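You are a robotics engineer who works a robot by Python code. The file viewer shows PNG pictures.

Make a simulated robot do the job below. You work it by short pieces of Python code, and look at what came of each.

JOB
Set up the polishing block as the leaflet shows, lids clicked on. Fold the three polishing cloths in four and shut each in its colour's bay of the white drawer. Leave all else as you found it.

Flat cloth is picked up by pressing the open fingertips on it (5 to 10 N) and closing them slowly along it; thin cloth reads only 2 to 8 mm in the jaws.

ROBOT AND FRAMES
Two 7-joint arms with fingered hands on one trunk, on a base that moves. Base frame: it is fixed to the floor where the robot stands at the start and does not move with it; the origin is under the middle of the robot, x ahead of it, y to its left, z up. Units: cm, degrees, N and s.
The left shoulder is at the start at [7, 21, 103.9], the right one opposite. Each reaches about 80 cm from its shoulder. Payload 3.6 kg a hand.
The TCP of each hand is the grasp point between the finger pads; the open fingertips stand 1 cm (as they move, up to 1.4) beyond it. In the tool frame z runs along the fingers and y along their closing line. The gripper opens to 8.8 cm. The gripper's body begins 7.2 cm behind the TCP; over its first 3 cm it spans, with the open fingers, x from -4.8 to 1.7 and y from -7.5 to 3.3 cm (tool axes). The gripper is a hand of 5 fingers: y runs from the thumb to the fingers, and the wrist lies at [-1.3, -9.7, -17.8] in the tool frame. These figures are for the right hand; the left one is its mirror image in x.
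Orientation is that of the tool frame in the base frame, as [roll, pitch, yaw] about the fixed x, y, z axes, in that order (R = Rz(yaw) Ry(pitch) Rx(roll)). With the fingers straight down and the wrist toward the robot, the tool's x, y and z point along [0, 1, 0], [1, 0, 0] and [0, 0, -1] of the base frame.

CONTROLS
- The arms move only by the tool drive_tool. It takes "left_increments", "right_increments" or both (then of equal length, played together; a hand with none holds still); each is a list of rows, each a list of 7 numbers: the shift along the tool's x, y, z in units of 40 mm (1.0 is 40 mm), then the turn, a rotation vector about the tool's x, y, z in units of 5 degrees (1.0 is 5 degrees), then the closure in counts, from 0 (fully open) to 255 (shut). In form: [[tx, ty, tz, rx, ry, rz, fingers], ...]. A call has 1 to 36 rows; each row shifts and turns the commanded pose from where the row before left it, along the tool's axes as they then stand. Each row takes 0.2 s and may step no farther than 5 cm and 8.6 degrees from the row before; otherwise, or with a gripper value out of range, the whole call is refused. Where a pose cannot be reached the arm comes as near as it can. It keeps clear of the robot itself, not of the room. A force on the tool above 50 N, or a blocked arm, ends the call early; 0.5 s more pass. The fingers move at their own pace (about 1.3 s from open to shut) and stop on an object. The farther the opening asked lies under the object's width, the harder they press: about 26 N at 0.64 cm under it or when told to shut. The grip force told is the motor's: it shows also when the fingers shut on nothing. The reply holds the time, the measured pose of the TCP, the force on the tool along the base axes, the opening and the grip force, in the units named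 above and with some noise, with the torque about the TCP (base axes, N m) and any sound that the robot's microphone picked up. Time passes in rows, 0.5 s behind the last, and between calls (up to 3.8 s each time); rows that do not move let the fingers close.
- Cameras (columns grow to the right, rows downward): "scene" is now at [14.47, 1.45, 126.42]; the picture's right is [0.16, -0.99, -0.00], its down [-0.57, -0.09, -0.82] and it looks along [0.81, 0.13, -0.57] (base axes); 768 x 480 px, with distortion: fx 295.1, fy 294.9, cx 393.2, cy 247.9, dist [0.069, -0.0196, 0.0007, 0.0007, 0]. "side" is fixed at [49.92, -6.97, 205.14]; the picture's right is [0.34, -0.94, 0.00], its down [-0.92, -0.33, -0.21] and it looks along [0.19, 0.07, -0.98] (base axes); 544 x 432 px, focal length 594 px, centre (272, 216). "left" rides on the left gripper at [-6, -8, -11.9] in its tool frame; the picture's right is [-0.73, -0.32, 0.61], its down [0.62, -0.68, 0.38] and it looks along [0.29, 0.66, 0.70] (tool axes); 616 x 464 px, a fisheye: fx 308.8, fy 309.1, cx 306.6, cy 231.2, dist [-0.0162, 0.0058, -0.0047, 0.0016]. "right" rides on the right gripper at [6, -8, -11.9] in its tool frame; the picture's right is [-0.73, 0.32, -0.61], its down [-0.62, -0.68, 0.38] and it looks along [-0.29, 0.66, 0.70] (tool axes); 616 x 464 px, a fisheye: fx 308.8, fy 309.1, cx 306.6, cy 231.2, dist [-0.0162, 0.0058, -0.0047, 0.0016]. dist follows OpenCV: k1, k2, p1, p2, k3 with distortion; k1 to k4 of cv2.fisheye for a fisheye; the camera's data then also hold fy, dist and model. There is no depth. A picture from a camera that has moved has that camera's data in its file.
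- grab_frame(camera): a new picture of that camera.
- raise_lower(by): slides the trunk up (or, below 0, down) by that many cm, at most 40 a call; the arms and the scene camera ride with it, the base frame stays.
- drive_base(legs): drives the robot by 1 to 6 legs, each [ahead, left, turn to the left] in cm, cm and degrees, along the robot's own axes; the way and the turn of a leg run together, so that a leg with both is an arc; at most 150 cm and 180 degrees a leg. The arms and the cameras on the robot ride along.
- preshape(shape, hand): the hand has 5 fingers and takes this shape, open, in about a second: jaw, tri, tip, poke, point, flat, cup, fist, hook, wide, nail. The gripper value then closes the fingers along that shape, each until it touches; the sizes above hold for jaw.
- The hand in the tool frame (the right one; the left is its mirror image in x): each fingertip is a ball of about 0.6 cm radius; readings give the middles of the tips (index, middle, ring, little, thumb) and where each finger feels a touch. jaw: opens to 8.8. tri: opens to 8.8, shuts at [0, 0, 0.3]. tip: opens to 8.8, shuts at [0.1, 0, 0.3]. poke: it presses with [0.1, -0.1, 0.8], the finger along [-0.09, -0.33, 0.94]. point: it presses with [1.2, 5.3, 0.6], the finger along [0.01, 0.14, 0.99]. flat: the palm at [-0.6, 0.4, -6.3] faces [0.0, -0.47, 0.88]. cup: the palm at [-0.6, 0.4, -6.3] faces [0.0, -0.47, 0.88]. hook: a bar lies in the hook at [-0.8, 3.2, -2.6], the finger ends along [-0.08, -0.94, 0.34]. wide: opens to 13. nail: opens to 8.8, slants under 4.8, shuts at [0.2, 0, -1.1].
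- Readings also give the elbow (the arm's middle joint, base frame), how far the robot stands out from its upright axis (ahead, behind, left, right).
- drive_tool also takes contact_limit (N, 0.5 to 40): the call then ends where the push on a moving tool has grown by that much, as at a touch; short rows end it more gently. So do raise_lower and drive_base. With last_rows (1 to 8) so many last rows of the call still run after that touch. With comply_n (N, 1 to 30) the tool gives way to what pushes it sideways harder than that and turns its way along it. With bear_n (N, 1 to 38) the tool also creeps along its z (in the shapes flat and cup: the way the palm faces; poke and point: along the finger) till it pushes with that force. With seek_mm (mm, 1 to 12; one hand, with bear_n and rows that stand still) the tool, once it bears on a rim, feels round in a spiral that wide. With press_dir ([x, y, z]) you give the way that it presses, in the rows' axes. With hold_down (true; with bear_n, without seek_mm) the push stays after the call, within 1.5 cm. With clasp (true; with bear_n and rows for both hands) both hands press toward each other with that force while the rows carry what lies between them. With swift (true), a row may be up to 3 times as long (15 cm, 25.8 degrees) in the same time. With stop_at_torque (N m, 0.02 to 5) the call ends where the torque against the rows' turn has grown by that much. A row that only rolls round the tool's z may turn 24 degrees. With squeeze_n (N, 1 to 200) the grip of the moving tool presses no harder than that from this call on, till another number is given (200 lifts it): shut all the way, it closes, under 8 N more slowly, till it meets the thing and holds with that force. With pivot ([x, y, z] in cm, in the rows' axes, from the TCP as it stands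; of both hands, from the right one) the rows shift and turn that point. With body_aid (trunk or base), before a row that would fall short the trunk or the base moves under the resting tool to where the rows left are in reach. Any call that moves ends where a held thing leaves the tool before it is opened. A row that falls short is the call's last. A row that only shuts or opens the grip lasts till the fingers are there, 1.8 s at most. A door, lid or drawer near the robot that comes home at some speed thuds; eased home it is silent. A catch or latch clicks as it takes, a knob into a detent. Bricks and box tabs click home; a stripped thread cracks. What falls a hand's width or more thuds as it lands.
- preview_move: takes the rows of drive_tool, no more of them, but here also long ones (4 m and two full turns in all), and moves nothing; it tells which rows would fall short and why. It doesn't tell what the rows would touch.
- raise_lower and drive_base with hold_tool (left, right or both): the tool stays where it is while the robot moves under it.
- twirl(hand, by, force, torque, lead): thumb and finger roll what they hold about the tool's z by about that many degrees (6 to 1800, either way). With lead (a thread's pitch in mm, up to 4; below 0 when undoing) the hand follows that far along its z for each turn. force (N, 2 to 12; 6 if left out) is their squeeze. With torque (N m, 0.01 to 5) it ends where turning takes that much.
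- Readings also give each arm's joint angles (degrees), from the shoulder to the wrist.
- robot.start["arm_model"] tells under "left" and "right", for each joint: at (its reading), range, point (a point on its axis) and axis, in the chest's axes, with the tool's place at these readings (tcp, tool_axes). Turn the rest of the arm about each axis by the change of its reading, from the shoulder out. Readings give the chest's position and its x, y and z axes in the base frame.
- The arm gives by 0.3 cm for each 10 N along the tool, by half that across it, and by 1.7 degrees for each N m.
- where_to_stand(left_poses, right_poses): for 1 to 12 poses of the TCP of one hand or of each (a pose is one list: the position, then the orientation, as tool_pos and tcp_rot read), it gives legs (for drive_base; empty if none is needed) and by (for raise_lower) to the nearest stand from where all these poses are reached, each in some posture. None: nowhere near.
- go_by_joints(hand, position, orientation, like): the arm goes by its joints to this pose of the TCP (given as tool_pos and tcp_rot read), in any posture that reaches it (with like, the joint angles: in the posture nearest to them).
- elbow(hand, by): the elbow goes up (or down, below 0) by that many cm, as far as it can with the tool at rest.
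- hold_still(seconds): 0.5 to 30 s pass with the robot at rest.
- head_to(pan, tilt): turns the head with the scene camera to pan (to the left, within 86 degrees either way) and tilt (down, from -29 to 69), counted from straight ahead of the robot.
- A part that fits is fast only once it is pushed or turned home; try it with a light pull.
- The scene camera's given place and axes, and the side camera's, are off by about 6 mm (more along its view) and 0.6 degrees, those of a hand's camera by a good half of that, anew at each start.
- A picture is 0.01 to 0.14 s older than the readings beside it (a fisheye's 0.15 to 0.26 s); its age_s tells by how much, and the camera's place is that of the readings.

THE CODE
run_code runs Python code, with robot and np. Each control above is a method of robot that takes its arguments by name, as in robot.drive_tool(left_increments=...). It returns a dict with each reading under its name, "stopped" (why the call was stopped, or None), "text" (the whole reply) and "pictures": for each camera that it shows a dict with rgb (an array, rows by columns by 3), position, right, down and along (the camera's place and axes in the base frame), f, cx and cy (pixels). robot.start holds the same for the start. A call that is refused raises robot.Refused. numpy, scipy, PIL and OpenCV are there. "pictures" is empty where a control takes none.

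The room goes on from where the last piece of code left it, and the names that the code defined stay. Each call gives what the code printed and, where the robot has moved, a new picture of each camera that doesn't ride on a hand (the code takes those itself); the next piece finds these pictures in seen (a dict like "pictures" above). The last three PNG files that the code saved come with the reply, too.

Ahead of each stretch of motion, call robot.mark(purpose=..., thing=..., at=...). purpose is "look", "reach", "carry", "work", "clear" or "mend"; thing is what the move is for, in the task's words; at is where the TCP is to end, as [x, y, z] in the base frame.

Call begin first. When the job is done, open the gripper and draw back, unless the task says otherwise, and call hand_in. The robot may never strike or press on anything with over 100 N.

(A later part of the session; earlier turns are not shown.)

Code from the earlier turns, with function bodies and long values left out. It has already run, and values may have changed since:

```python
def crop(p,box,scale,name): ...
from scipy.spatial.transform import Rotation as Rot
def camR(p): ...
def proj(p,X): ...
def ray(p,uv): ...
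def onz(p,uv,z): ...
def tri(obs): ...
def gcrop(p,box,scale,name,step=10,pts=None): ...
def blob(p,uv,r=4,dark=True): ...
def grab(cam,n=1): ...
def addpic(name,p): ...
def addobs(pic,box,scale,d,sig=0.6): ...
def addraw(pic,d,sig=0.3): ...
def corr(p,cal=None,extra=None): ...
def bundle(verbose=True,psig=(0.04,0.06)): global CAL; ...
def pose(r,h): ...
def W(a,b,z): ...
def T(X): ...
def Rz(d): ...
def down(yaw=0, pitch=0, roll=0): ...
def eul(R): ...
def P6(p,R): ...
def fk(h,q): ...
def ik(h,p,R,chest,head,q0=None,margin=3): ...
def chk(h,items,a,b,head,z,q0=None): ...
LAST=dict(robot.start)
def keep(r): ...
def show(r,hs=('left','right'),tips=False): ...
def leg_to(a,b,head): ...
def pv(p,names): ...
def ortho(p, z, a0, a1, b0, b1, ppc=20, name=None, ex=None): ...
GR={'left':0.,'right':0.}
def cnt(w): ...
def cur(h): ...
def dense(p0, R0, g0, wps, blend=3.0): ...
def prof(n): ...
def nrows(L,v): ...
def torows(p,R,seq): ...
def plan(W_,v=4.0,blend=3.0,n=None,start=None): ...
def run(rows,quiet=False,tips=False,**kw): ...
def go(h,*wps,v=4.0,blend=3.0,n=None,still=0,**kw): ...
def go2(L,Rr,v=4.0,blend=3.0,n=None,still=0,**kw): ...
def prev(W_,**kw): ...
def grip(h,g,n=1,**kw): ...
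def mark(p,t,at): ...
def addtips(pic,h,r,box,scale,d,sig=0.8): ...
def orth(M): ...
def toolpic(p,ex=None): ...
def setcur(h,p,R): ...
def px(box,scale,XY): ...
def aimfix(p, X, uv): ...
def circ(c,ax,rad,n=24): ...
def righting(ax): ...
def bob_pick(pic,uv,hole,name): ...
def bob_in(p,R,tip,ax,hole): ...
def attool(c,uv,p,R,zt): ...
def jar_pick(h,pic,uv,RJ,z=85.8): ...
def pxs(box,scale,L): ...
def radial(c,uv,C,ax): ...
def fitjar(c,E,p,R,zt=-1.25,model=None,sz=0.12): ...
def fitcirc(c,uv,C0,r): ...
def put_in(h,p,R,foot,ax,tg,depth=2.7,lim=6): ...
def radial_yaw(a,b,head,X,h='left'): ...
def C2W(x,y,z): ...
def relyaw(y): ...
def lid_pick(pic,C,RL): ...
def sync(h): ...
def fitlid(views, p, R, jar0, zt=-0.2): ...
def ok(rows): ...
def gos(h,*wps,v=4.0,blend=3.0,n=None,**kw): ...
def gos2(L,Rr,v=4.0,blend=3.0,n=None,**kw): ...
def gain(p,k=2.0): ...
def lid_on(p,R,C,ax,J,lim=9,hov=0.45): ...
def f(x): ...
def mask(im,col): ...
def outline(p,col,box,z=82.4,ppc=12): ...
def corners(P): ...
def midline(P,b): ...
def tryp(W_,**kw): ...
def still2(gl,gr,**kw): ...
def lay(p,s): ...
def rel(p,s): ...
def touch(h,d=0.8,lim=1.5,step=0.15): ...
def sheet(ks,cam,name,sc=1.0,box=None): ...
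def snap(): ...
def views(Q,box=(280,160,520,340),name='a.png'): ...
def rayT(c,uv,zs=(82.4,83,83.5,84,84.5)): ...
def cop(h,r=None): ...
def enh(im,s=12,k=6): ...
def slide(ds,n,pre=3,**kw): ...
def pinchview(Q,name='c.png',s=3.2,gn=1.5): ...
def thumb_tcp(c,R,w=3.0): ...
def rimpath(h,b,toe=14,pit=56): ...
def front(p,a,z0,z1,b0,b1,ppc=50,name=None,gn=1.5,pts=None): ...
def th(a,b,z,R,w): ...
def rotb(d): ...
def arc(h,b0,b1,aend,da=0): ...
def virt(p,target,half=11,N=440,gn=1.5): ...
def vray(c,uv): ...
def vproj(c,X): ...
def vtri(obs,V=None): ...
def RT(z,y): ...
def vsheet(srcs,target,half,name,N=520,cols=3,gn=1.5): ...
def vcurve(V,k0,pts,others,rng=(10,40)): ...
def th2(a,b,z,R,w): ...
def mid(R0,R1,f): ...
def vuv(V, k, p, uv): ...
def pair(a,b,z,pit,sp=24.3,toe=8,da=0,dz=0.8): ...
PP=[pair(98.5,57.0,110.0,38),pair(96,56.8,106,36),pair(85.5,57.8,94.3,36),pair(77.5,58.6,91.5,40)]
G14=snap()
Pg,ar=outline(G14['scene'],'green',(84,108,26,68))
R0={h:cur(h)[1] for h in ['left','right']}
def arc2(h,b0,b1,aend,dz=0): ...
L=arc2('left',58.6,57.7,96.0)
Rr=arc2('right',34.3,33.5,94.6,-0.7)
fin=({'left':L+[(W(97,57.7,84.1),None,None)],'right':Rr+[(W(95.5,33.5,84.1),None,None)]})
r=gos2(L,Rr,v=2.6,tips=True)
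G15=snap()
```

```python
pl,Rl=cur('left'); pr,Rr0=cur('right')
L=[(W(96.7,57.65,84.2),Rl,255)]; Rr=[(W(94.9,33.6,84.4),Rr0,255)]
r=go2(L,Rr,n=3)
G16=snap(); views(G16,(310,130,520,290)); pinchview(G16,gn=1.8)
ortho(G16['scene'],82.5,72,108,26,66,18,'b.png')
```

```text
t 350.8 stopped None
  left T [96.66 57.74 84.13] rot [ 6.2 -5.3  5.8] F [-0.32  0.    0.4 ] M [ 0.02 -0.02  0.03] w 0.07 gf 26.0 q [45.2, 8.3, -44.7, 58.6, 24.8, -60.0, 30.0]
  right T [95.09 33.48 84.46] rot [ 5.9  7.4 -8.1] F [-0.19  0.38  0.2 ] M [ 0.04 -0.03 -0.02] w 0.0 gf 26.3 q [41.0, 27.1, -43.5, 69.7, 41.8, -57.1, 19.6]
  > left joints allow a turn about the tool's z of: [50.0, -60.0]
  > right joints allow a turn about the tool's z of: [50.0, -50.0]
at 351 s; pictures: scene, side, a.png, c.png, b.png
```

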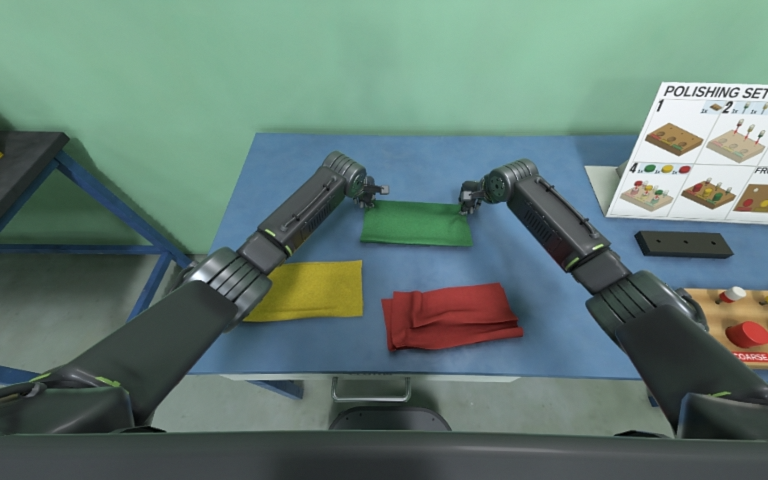

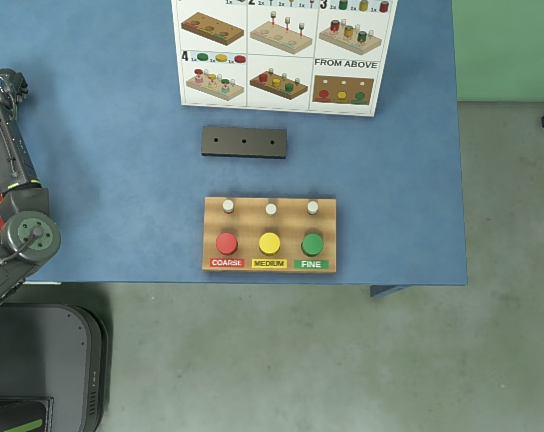

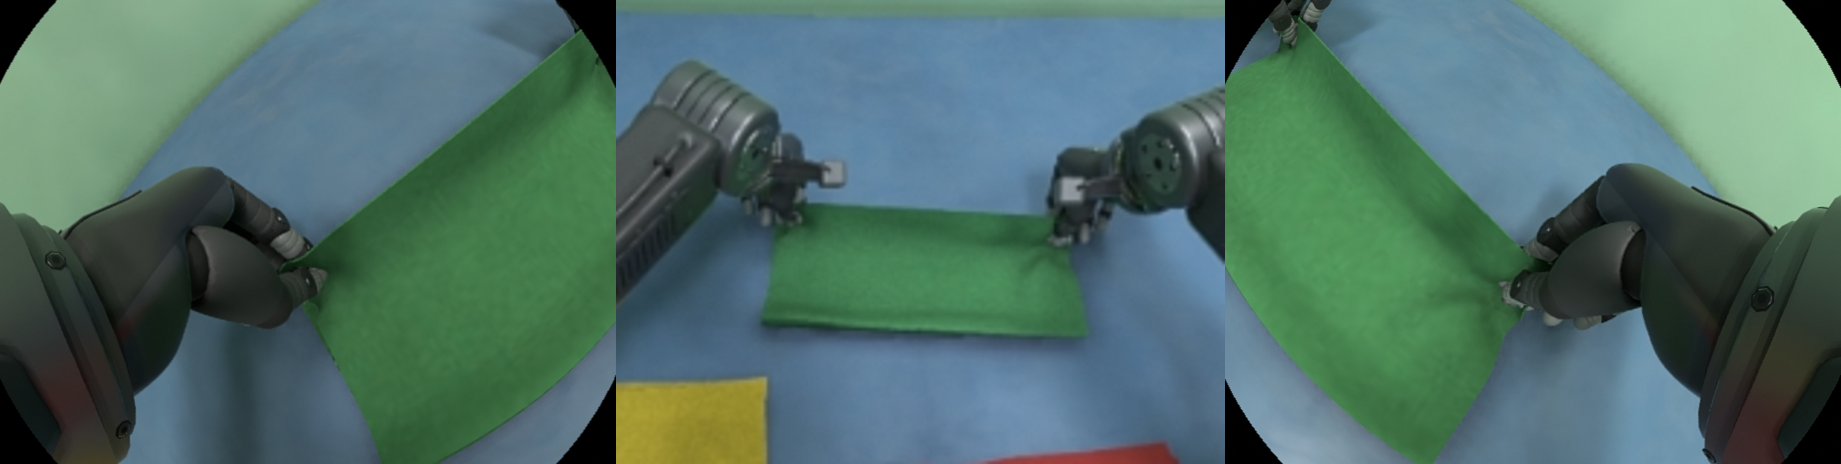

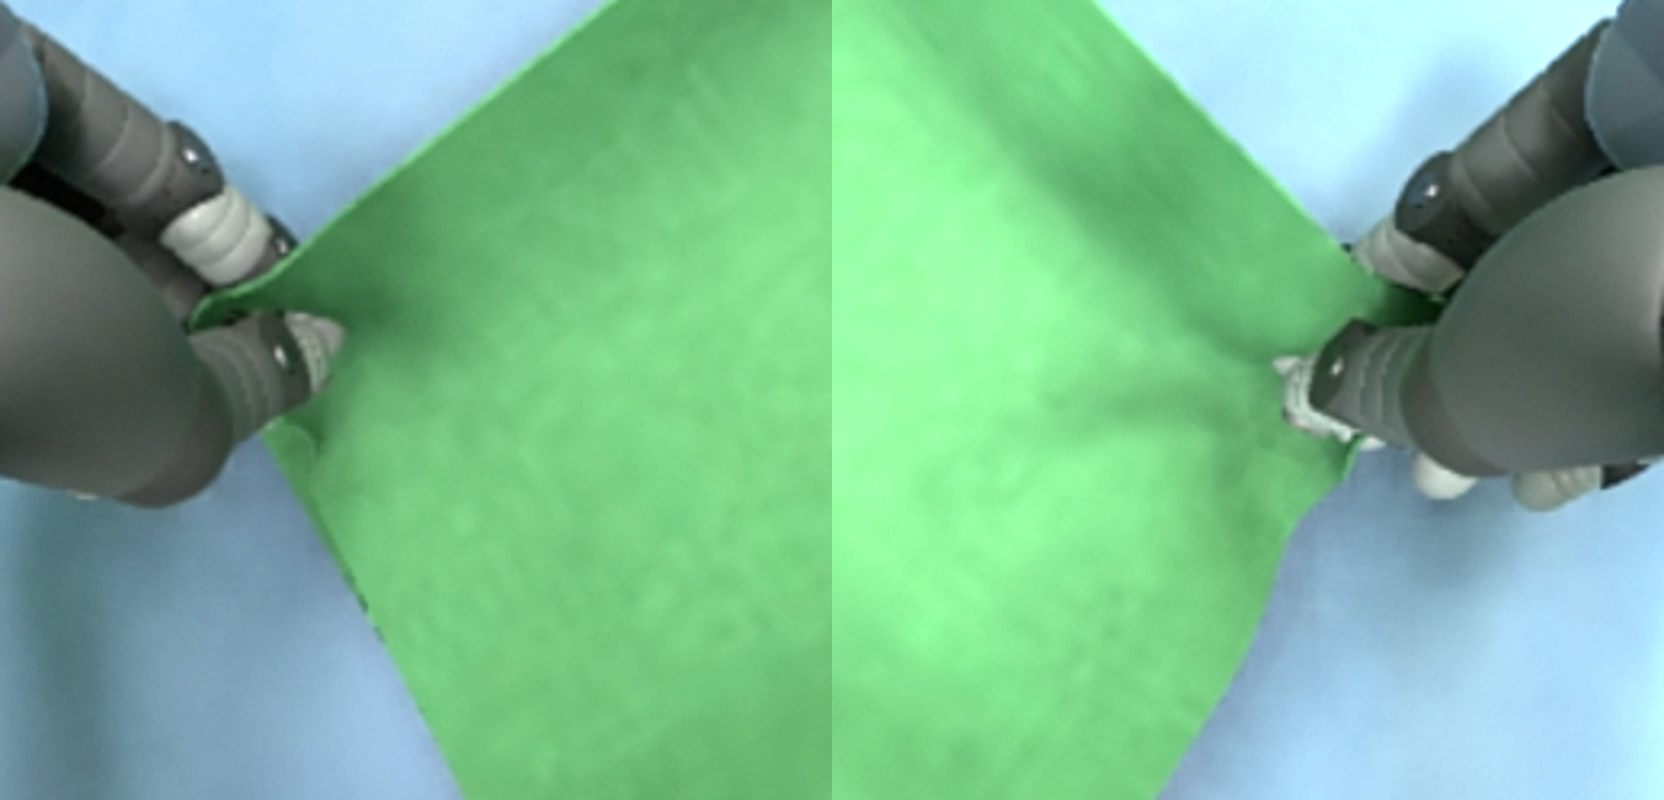

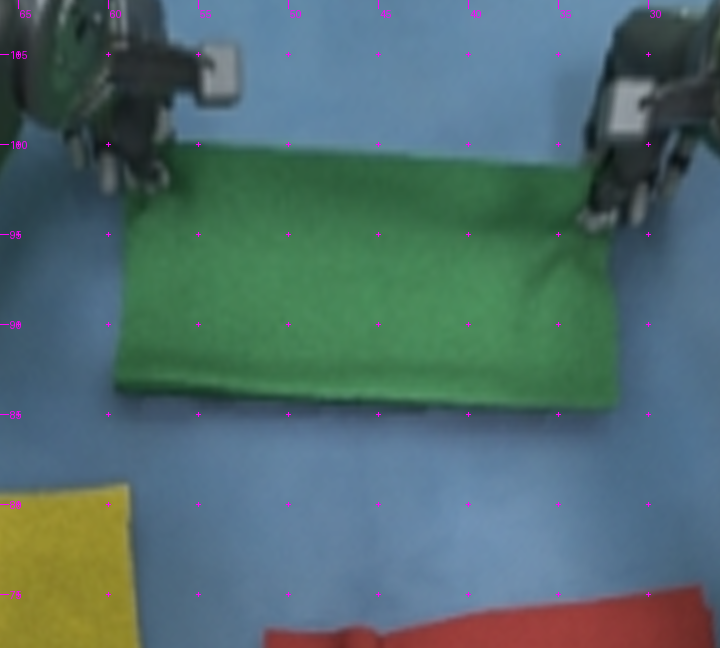

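```python
mark('clear','green polishing cloth',W(97,57.7,85))
pl,Rl=cur('left'); pr,Rr0=cur('right')
L=[(pl+W(0.1,0,0.2),Rl,cnt(2.5)),(pl+W(0.4,0,0.8),Rl,cnt(5.5))]; Rr=[(pr+W(0.1,0,0.2),Rr0,cnt(2.5)),(pr+W(0.5,0,0.8),Rr0,cnt(6))]
r=go2(L,Rr,n=4,tips=True)
G17=snap(); views(G17,(310,130,520,290)); pinchview(G17,gn=1.8)
ortho(G17['scene'],82.5,72,108,26,66,18,'b.png')
```

```text
t 352.2 stopped None
  left T [97.13 57.84 84.9 ] rot [ 6.2 -5.3  5.8] F [-0.57  0.2   0.2 ] M [-0.   -0.04  0.  ] w 4.9 gf 0.1 q [46.0, 8.2, -44.4, 58.6, 25.2, -60.9, 29.7]
   tips [[-0.5, 3.31, 0.33], [1.0, 3.21, 0.47], [2.3, 3.15, 0.03], [3.63, 3.4, -0.95], [0.0, -3.27, 0.26]]
  right T [95.76 33.63 85.03] rot [ 6.   7.4 -8.2] F [ 0.65 -0.86  0.4 ] M [ 0.01 -0.   -0.01] w 4.51 gf 0.1 q [42.2, 26.5, -43.4, 68.5, 42.2, -57.6, 19.0]
   tips [[0.5, 3.06, 0.31], [-0.85, 3.01, 0.3], [-2.33, 3.05, 0.04], [-3.55, 3.26, -1.03], [0.0, -3.15, 0.21]]
  > left joints allow a turn about the tool's z of: [50.0, -50.0]
  > right joints allow a turn about the tool's z of: [50.0, -50.0]
at 352 s; pictures: scene, side, a.png, c.png, b.png
```

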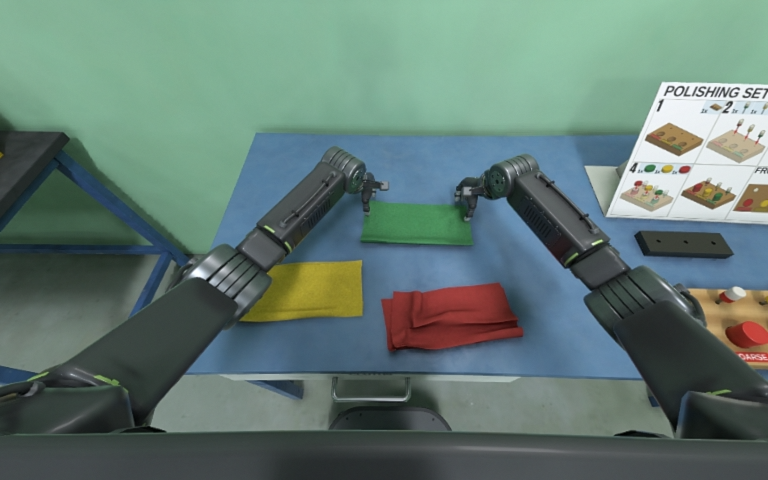

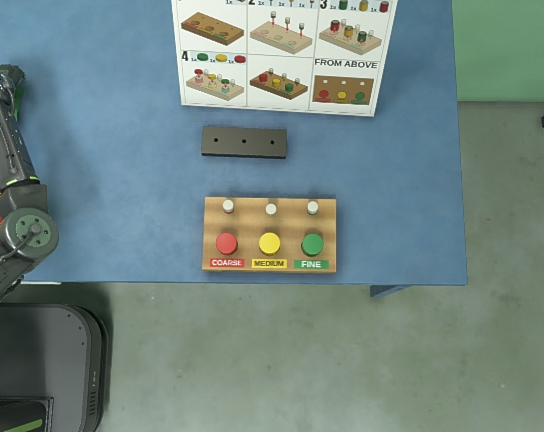

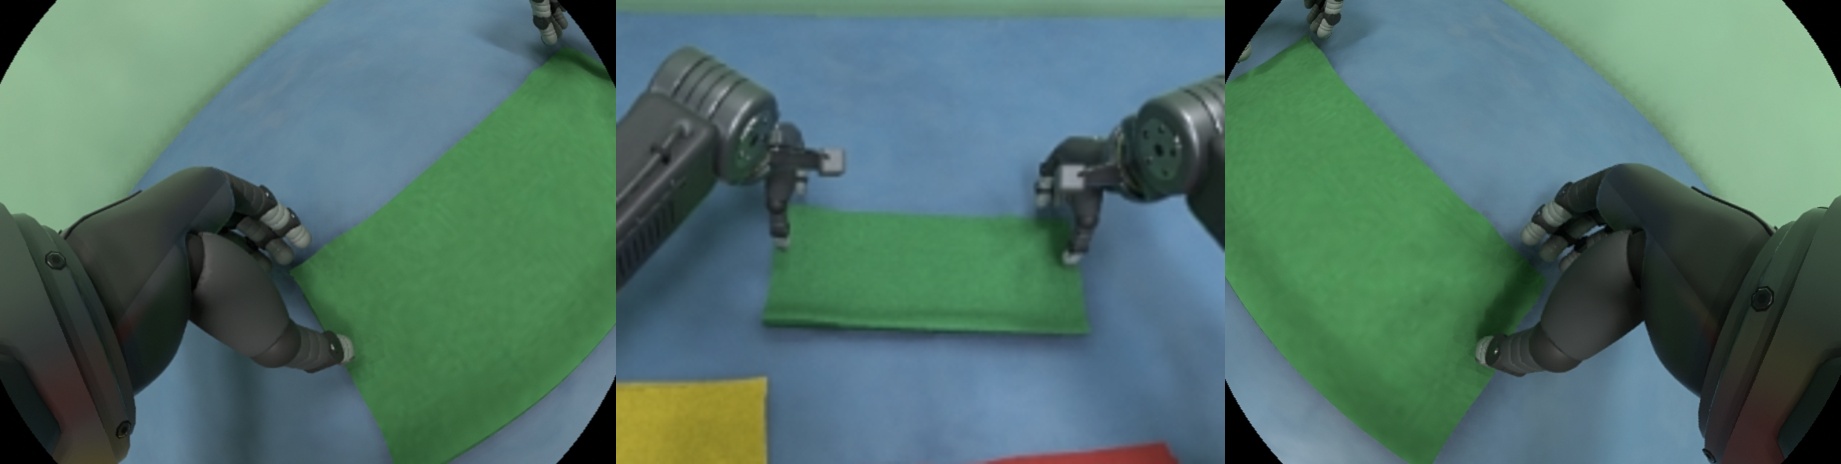

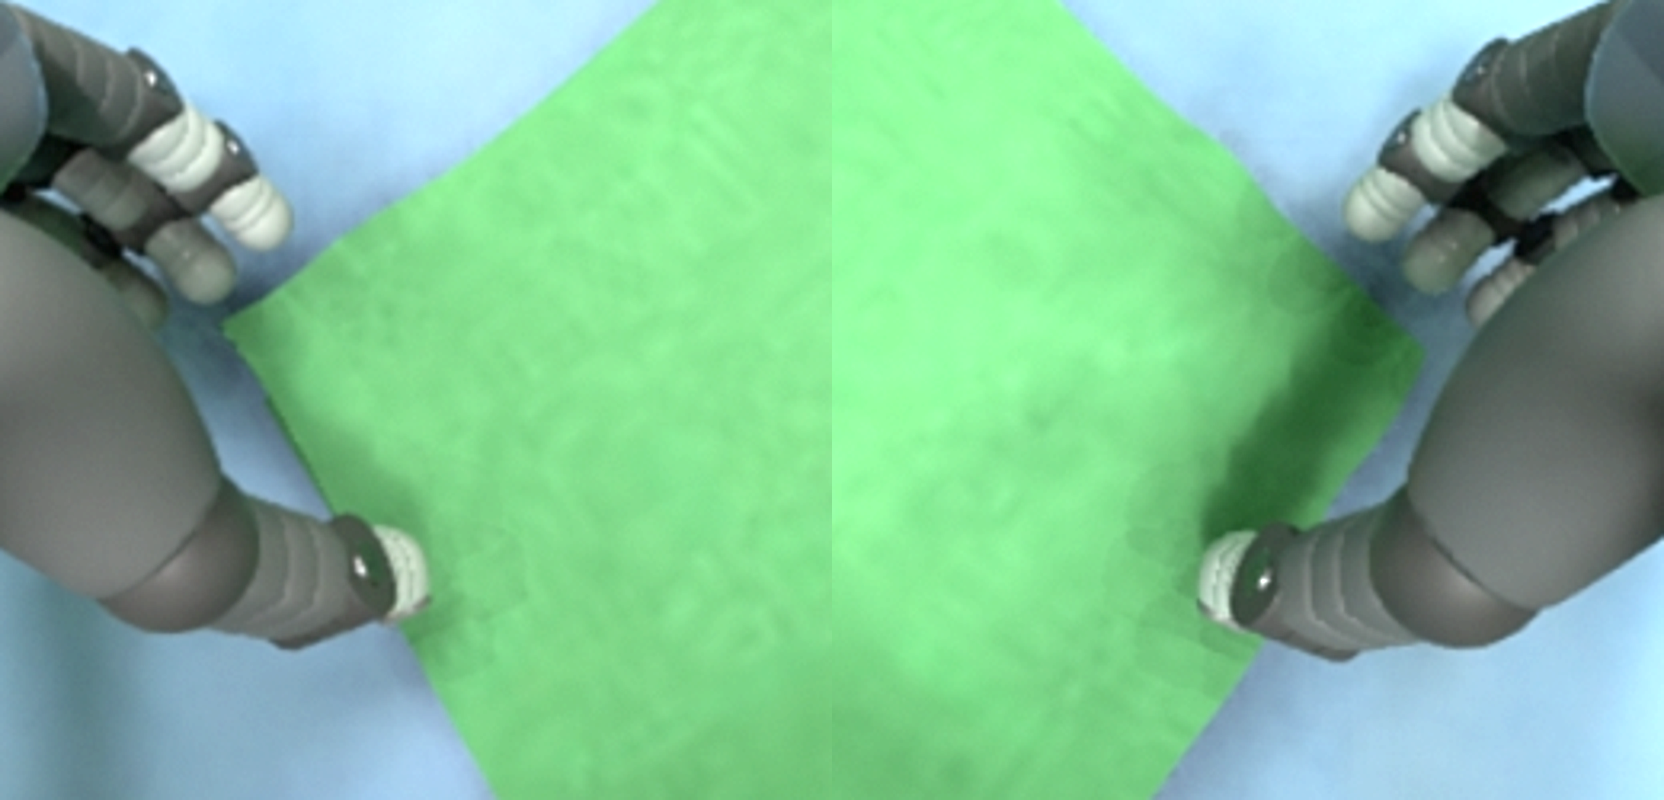

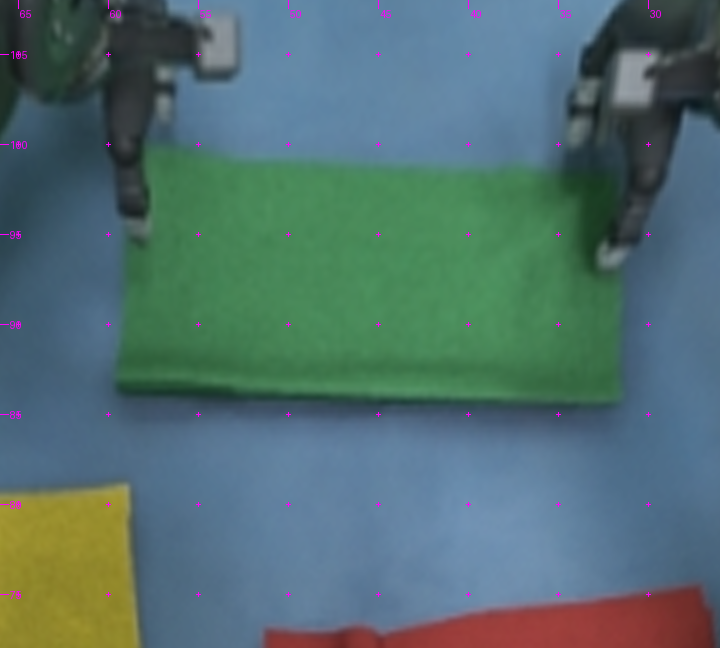

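```python
Pg,ar=outline(G17['scene'],'green',(80,104,26,66),z=82.8); print(corners(Pg),ar)
for a in (87,89,91,92.5): s=Pg[np.abs(Pg[:,0]-a)<0.3,1]; print(a,s.min().round(2),s.max().round(2),((s.min()+s.max())/2).round(2))
q0={h:np.array(LAST[h+'_joint angles']) for h in ['left','right']}
print(LAST['chest position'])
for cz in (125,121,117):
    print(cz,'R',chk('right',[('pinch',W(91.6,45.3,83.3),down(88,0)),('up',W(88,42,98),down(70,10))],32.7,52,-0.4,cz,q0['right']))
    print(cz,'L',chk('left',[('pinch',W(91.6,45.3,83.3),down(-92,0)),('up',W(88,48,98),down(-70,10))],32.7,52,-0.4,cz,q0['left']))
pr,Rr0=cur('right')
print(tryp({'right':[(pr+W(0,0,4),Rr0,None),(W(91.6,45.3,87),down(88,0),None),(W(91.6,45.3,83.3),down(88,0),None)]}))
```

```text
{'FL': array([99.42, 58.17]), 'FR': array([98.  , 32.08]), 'NL': array([86.33, 59.33]), 'NR': array([85.67, 31.83])} 344.16319444444446
87 31.75 59.42 45.58
89 31.75 59.17 45.46
91 31.67 59.08 45.38
92.5 31.75 59.0 45.38
[14.48, 59.84, 125.24]
125 R pinch:e0.0 m3(j6) elz107 | up:e0.0 m9(j6) elz106
125 L pinch:e1.1 m9(j2) elz113 | up:e0.0 m13(j6) elz106
121 R pinch:e0.0 m3(j6) elz103 | up:e0.0 m5(j6) elz104
121 L pinch:e0.0 m6(j2) elz109 | up:e0.0 m10(j6) elz104
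117 R pinch:e0.0 m3(j6) elz101 | up:e0.0 m3(j6) elz102
117 L pinch:e0.0 m3(j6) elz103 | up:e0.0 m6(j6) elz101
every row is in reach
at 352 s; pictures: scene, side
```

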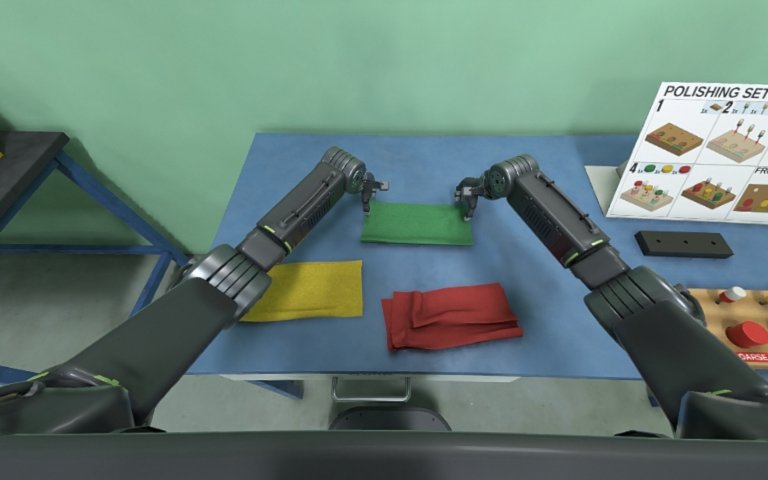

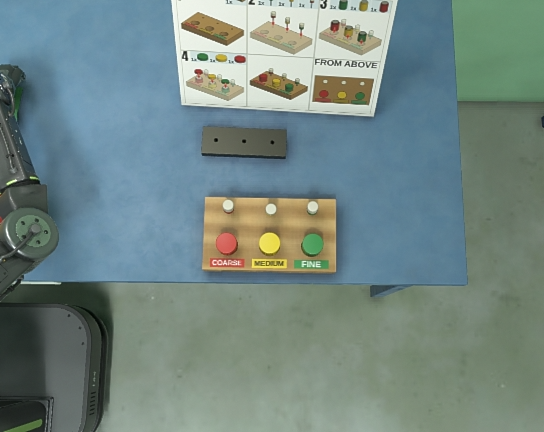

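```python
pl,Rl=cur('left'); pr,Rr0=cur('right'); Rp=down(88,0.3); g=cnt(4.6)
Rr=[(pr+W(-0.3,0.5,3.0),Rr0,g),(W(91.6,45.4,87),Rp,g),(W(91.6,45.4,84.2),Rp,g)]
L=[(pl+W(-0.3,0.5,3.5),Rl,cnt(5)),(W(80,66,96),down(-22,32),cnt(5))]
mark('reach','green polishing cloth',W(91.6,45.4,83.4))
r=gos2(L,Rr,blend=2.0,tips=True)
sync('right'); p,R=cur('right'); print(T(p).round(2),np.degrees(Rot.from_matrix(Rp.T@R).as_rotvec()).round(2))
G18=snap(); views(G18,(310,130,520,290))
ortho(G18['scene'],82.8,72,108,26,66,18,'b.png')
Pg,ar=outline(G18['scene'],'green',(80,104,26,66),z=82.8); print(corners(Pg),ar)
```

```text
t 356.5 stopped None
  left T [79.8  65.95 96.06] rot [-31.5  -6.2  21.8] F [ 0.41 -0.35 -0.2 ] M [ 0.04 -0.01  0.  ] w 5.04 gf 0.0 q [3.3, 48.9, -33.0, 130.1, -0.6, -40.1, 45.7]
   tips [[-0.54, 3.11, 0.27], [0.96, 3.07, 0.27], [2.3, 3.15, 0.03], [3.6, 3.28, -1.13], [-0.03, -3.28, 0.28]]
  right T [91.34 45.52 84.27] rot [  0.1   0.2 -87.7] F [-0.69  0.45  0.2 ] M [-0.02  0.01  0.  ] w 4.56 gf 0.1 q [52.0, 12.6, -50.3, 46.3, 80.0, -69.0, -73.4]
   tips [[0.55, 2.88, 0.33], [-0.94, 2.94, 0.29], [-2.33, 3.05, 0.04], [-3.6, 3.1, -1.02], [0.03, -2.98, 0.21]]
  > left joints allow a turn about the tool's z of: [50.0, -70.0]
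  > right joints allow a turn about the tool's z of: [110.0, -10.0]
[91.44 45.6  84.19] [0.17 0.25 0.32]
{'FL': array([99.67, 58.42]), 'FR': array([98.08, 34.  ]), 'NL': array([86.25, 59.25]), 'NR': array([85.58, 31.92])} 298.09375
at 357 s; pictures: scene, side, a.png, b.png
```

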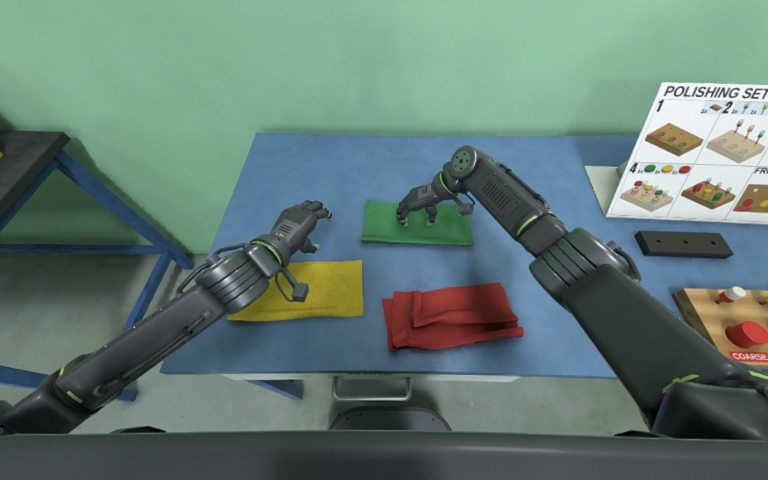

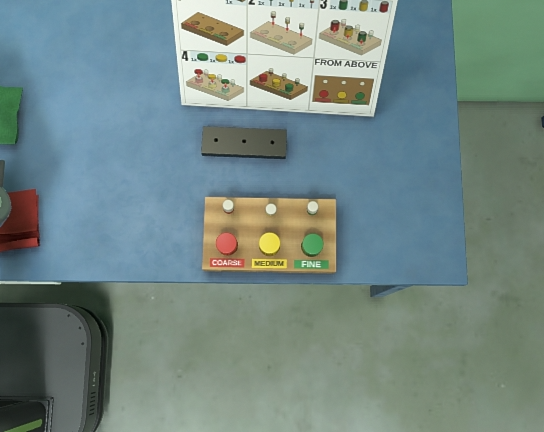

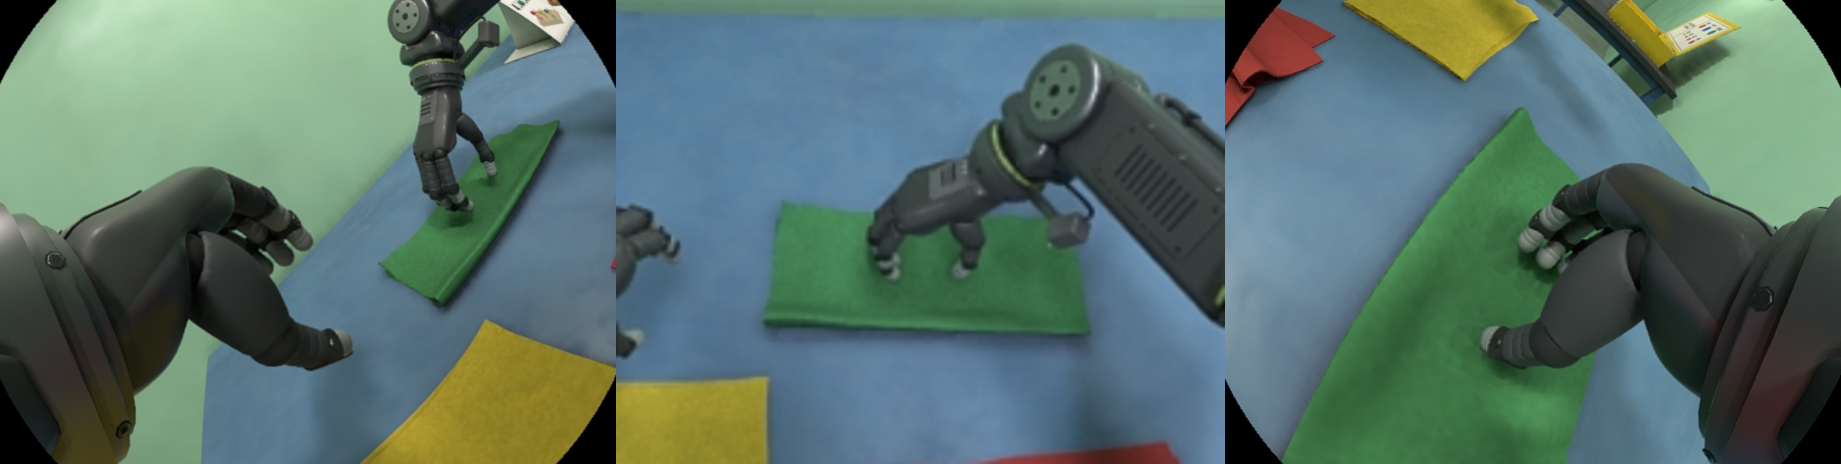

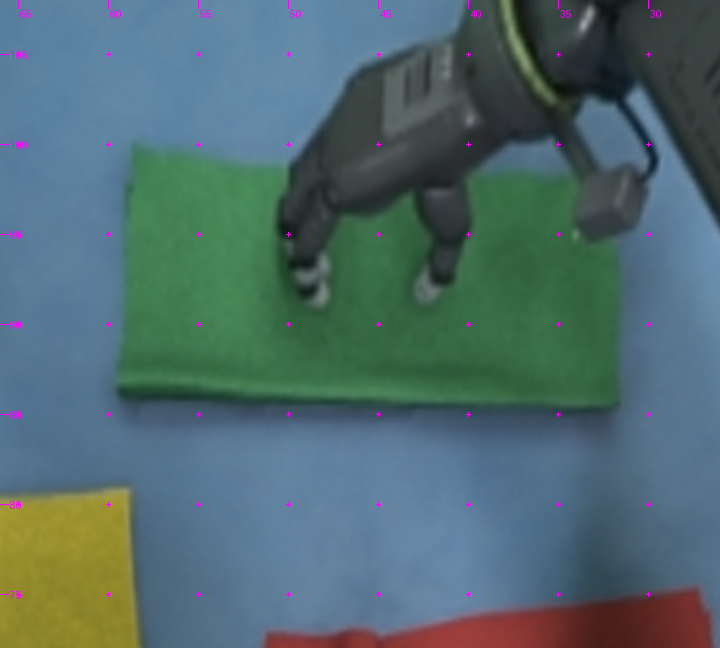

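```python
g=GR['right']
rows={'right':[[0,-0.15/4,0.45/4,0,0,0,g]]+[[0.]*6+[g]]*4}
r=run(rows,bear_n=6,tips=True); print(cop('right'))
```

```text
t 357.9 stopped None
  right T [91.4  45.46 82.98] rot [ -0.    0.3 -87.7] F [-1.42  0.17  6.4 ] M [0.   0.01 0.01] w 4.59 gf 0.0 q [51.9, 11.2, -49.9, 42.3, 80.3, -68.1, -76.5]
   tips [[0.55, 2.88, 0.33], [-0.94, 2.94, 0.29], [-2.33, 3.05, 0.04], [-3.6, 3.1, -1.02], [-0.01, -3.04, 0.2]]
  > left_mean force: [0.04, -0.04, 0.04]
  > right_mean force: [0.0, 0.0, 1.89]
  > right joints allow a turn about the tool's z of: [120.0, -10.0]
(0.0, 6.4)
at 358 s; pictures: scene, side
```

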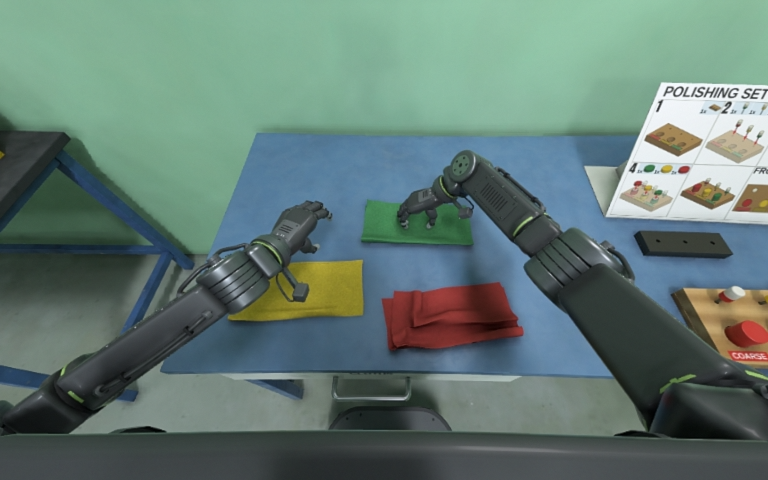

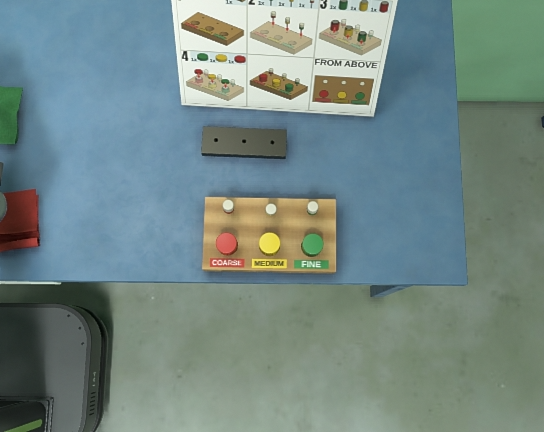

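```python
mark('work','green polishing cloth',cur('right')[0])
gs=np.linspace(GR['right'],255,7)[1:]
rows={'right':[[0,0,0,-0.4/5*(i==0),0,0,float(x)] for i,x in enumerate(gs)]+[[0.]*6+[255.]]}
r=run(rows,tips=True); print(cop('right'))
G19=snap(); views(G19,(310,130,520,290))
ortho(G19['scene'],82.8,78,106,26,66,18,'b.png')
_=vsheet([('l',G19['left']),('r',G19['right'])],W(91,45.4,84),10,'c.png',N=800,cols=2,gn=1.7)
```

```text
t 360.2 stopped None
  right T [91.41 45.46 82.93] rot [ -0.6   0.7 -87.8] F [ 0.27 -1.36  7.3 ] M [0.06 0.01 0.03] w 0.58 gf 26.1 q [51.7, 11.2, -49.5, 42.2, 80.6, -68.0, -77.1]
   tips [[1.25, 0.65, 0.18], [-1.02, 0.86, 0.25], [-2.37, 0.51, 0.13], [-3.58, 0.6, -0.98], [0.15, 0.56, -0.41]]
  > left_mean force: [-0.13, 0.01, -0.18]
  > right_mean force: [0.02, 0.53, 5.86]
  > right joints allow a turn about the tool's z of: [120.0, -10.0]
(0.9, 7.3)
at 361 s; pictures: scene, side, a.png, b.png, c.png
```

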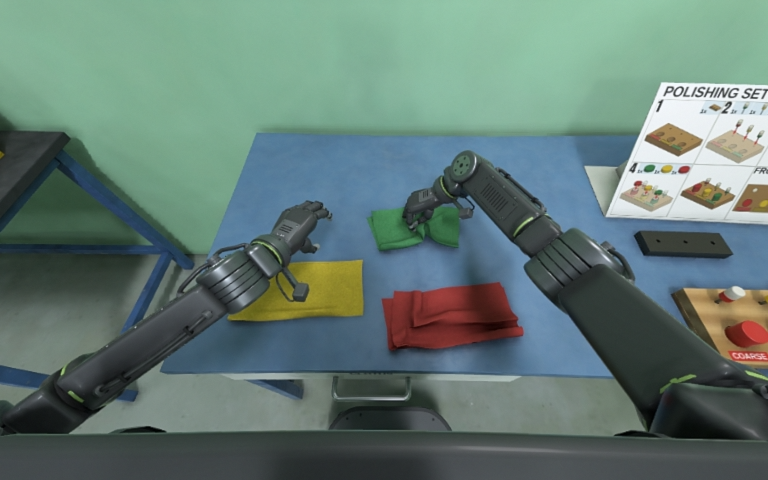

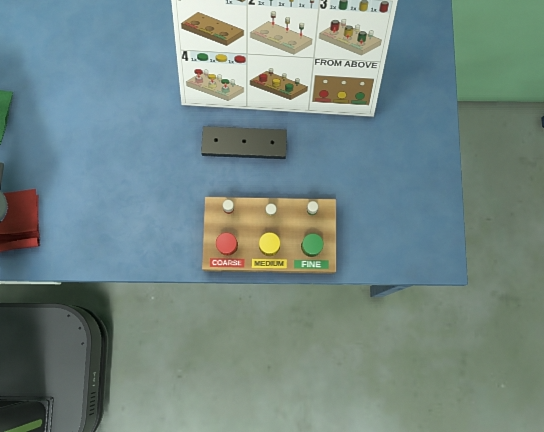

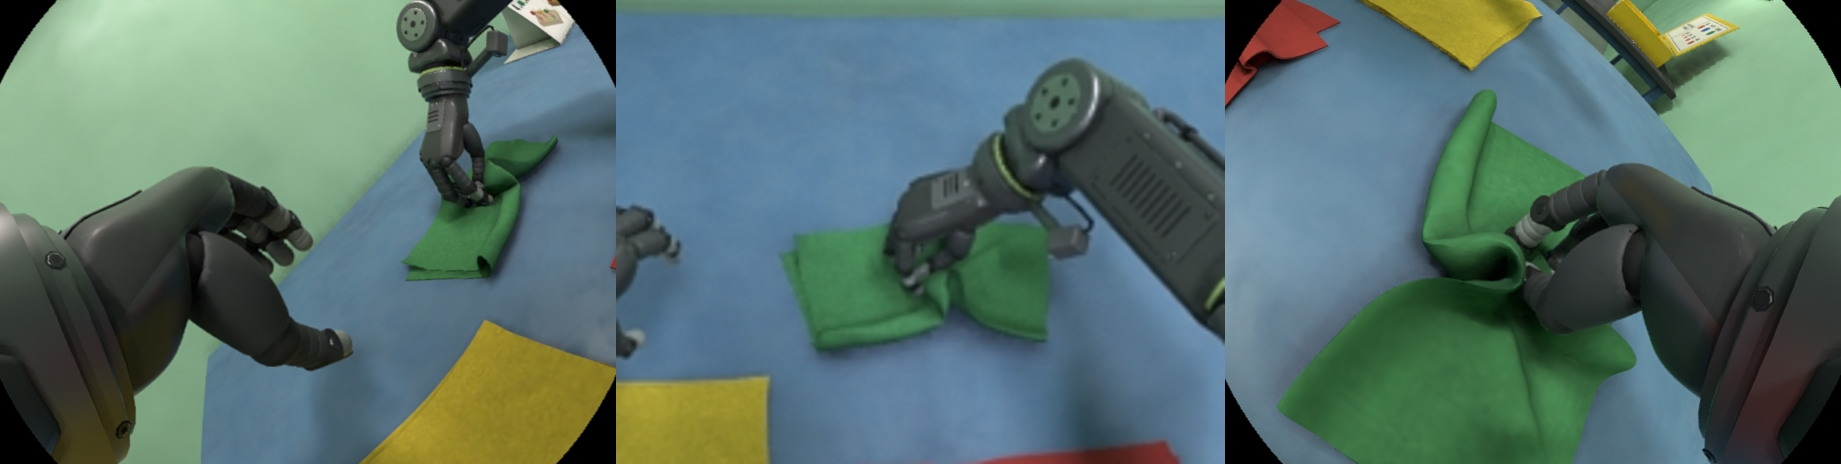

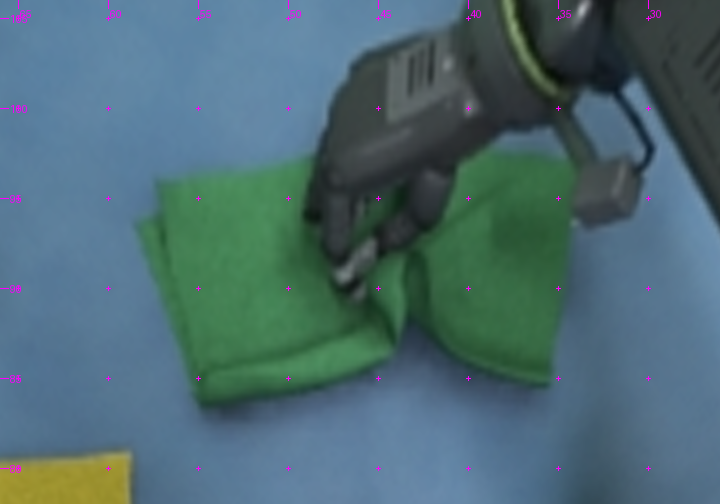

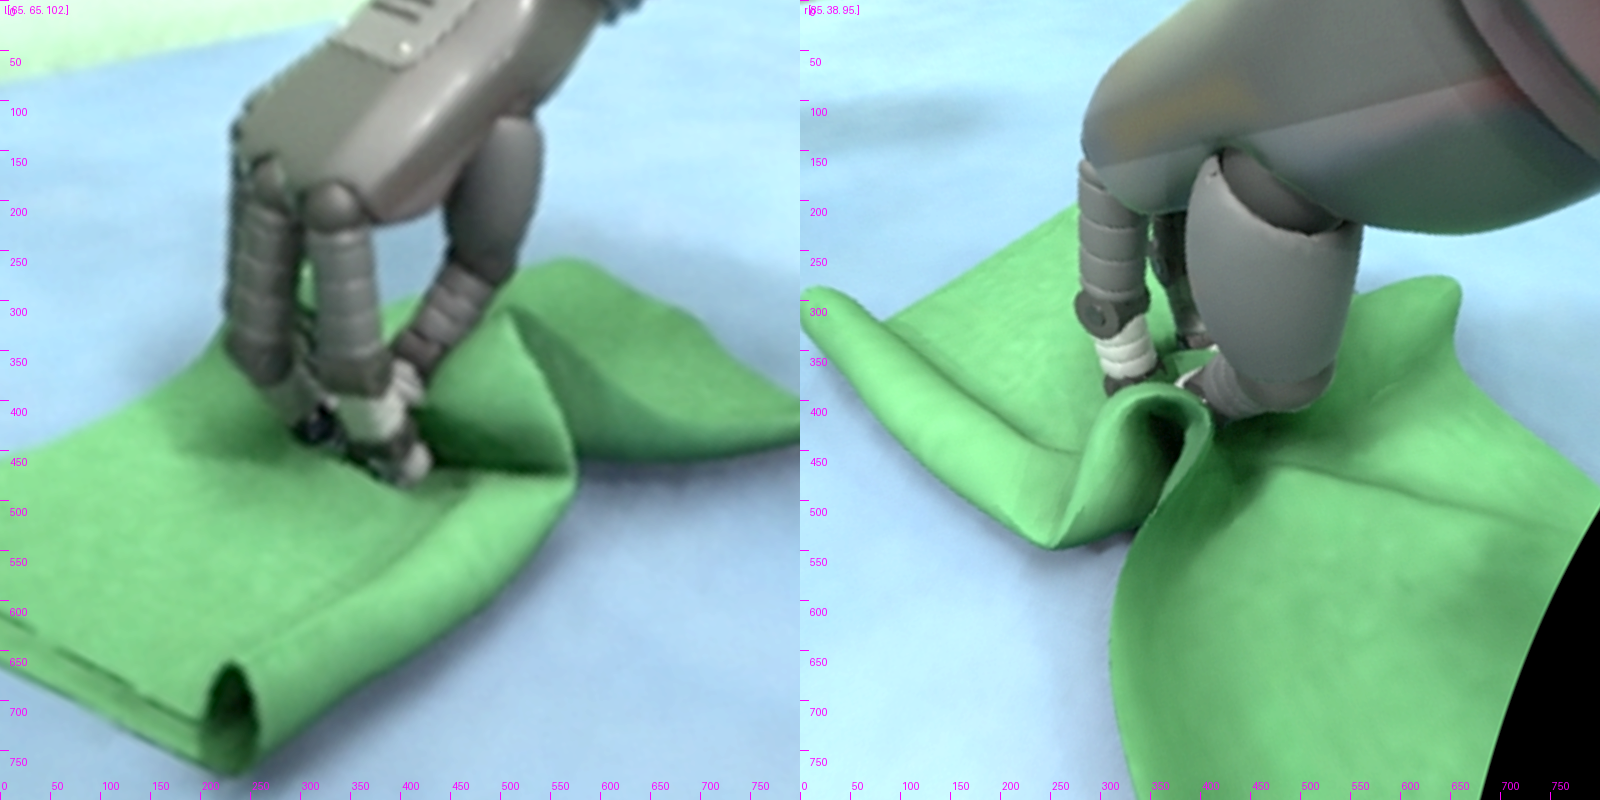

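```python
p,R=cur('right')
r=go('right',(p+[0,0,2.7],R,255),n=4,tips=True)
G20=snap(); views(G20,(310,130,520,290))
_=vsheet([('l',G20['left']),('r',G20['right'])],W(91,45.4,84),10,'c.png',N=800,cols=2,gn=1.7)
```

```text
t 361.9 stopped None
  right T [91.31 45.3  85.31] rot [ -0.3   0.6 -87.6] F [-9.3  2.8  2. ] M [-0.04  0.03 -0.42] w 0.17 gf 25.9 q [51.7, 13.9, -49.4, 49.6, 79.8, -70.2, -71.7]
   tips [[0.53, 1.01, 0.43], [-0.96, 0.92, 0.45], [-2.4, 0.2, 0.02], [-3.67, 0.39, -1.06], [-0.18, 0.68, -0.48]]
  > right joints allow a turn about the tool's z of: [100.0, -20.0]
at 363 s; pictures: scene, side, a.png, c.png
```

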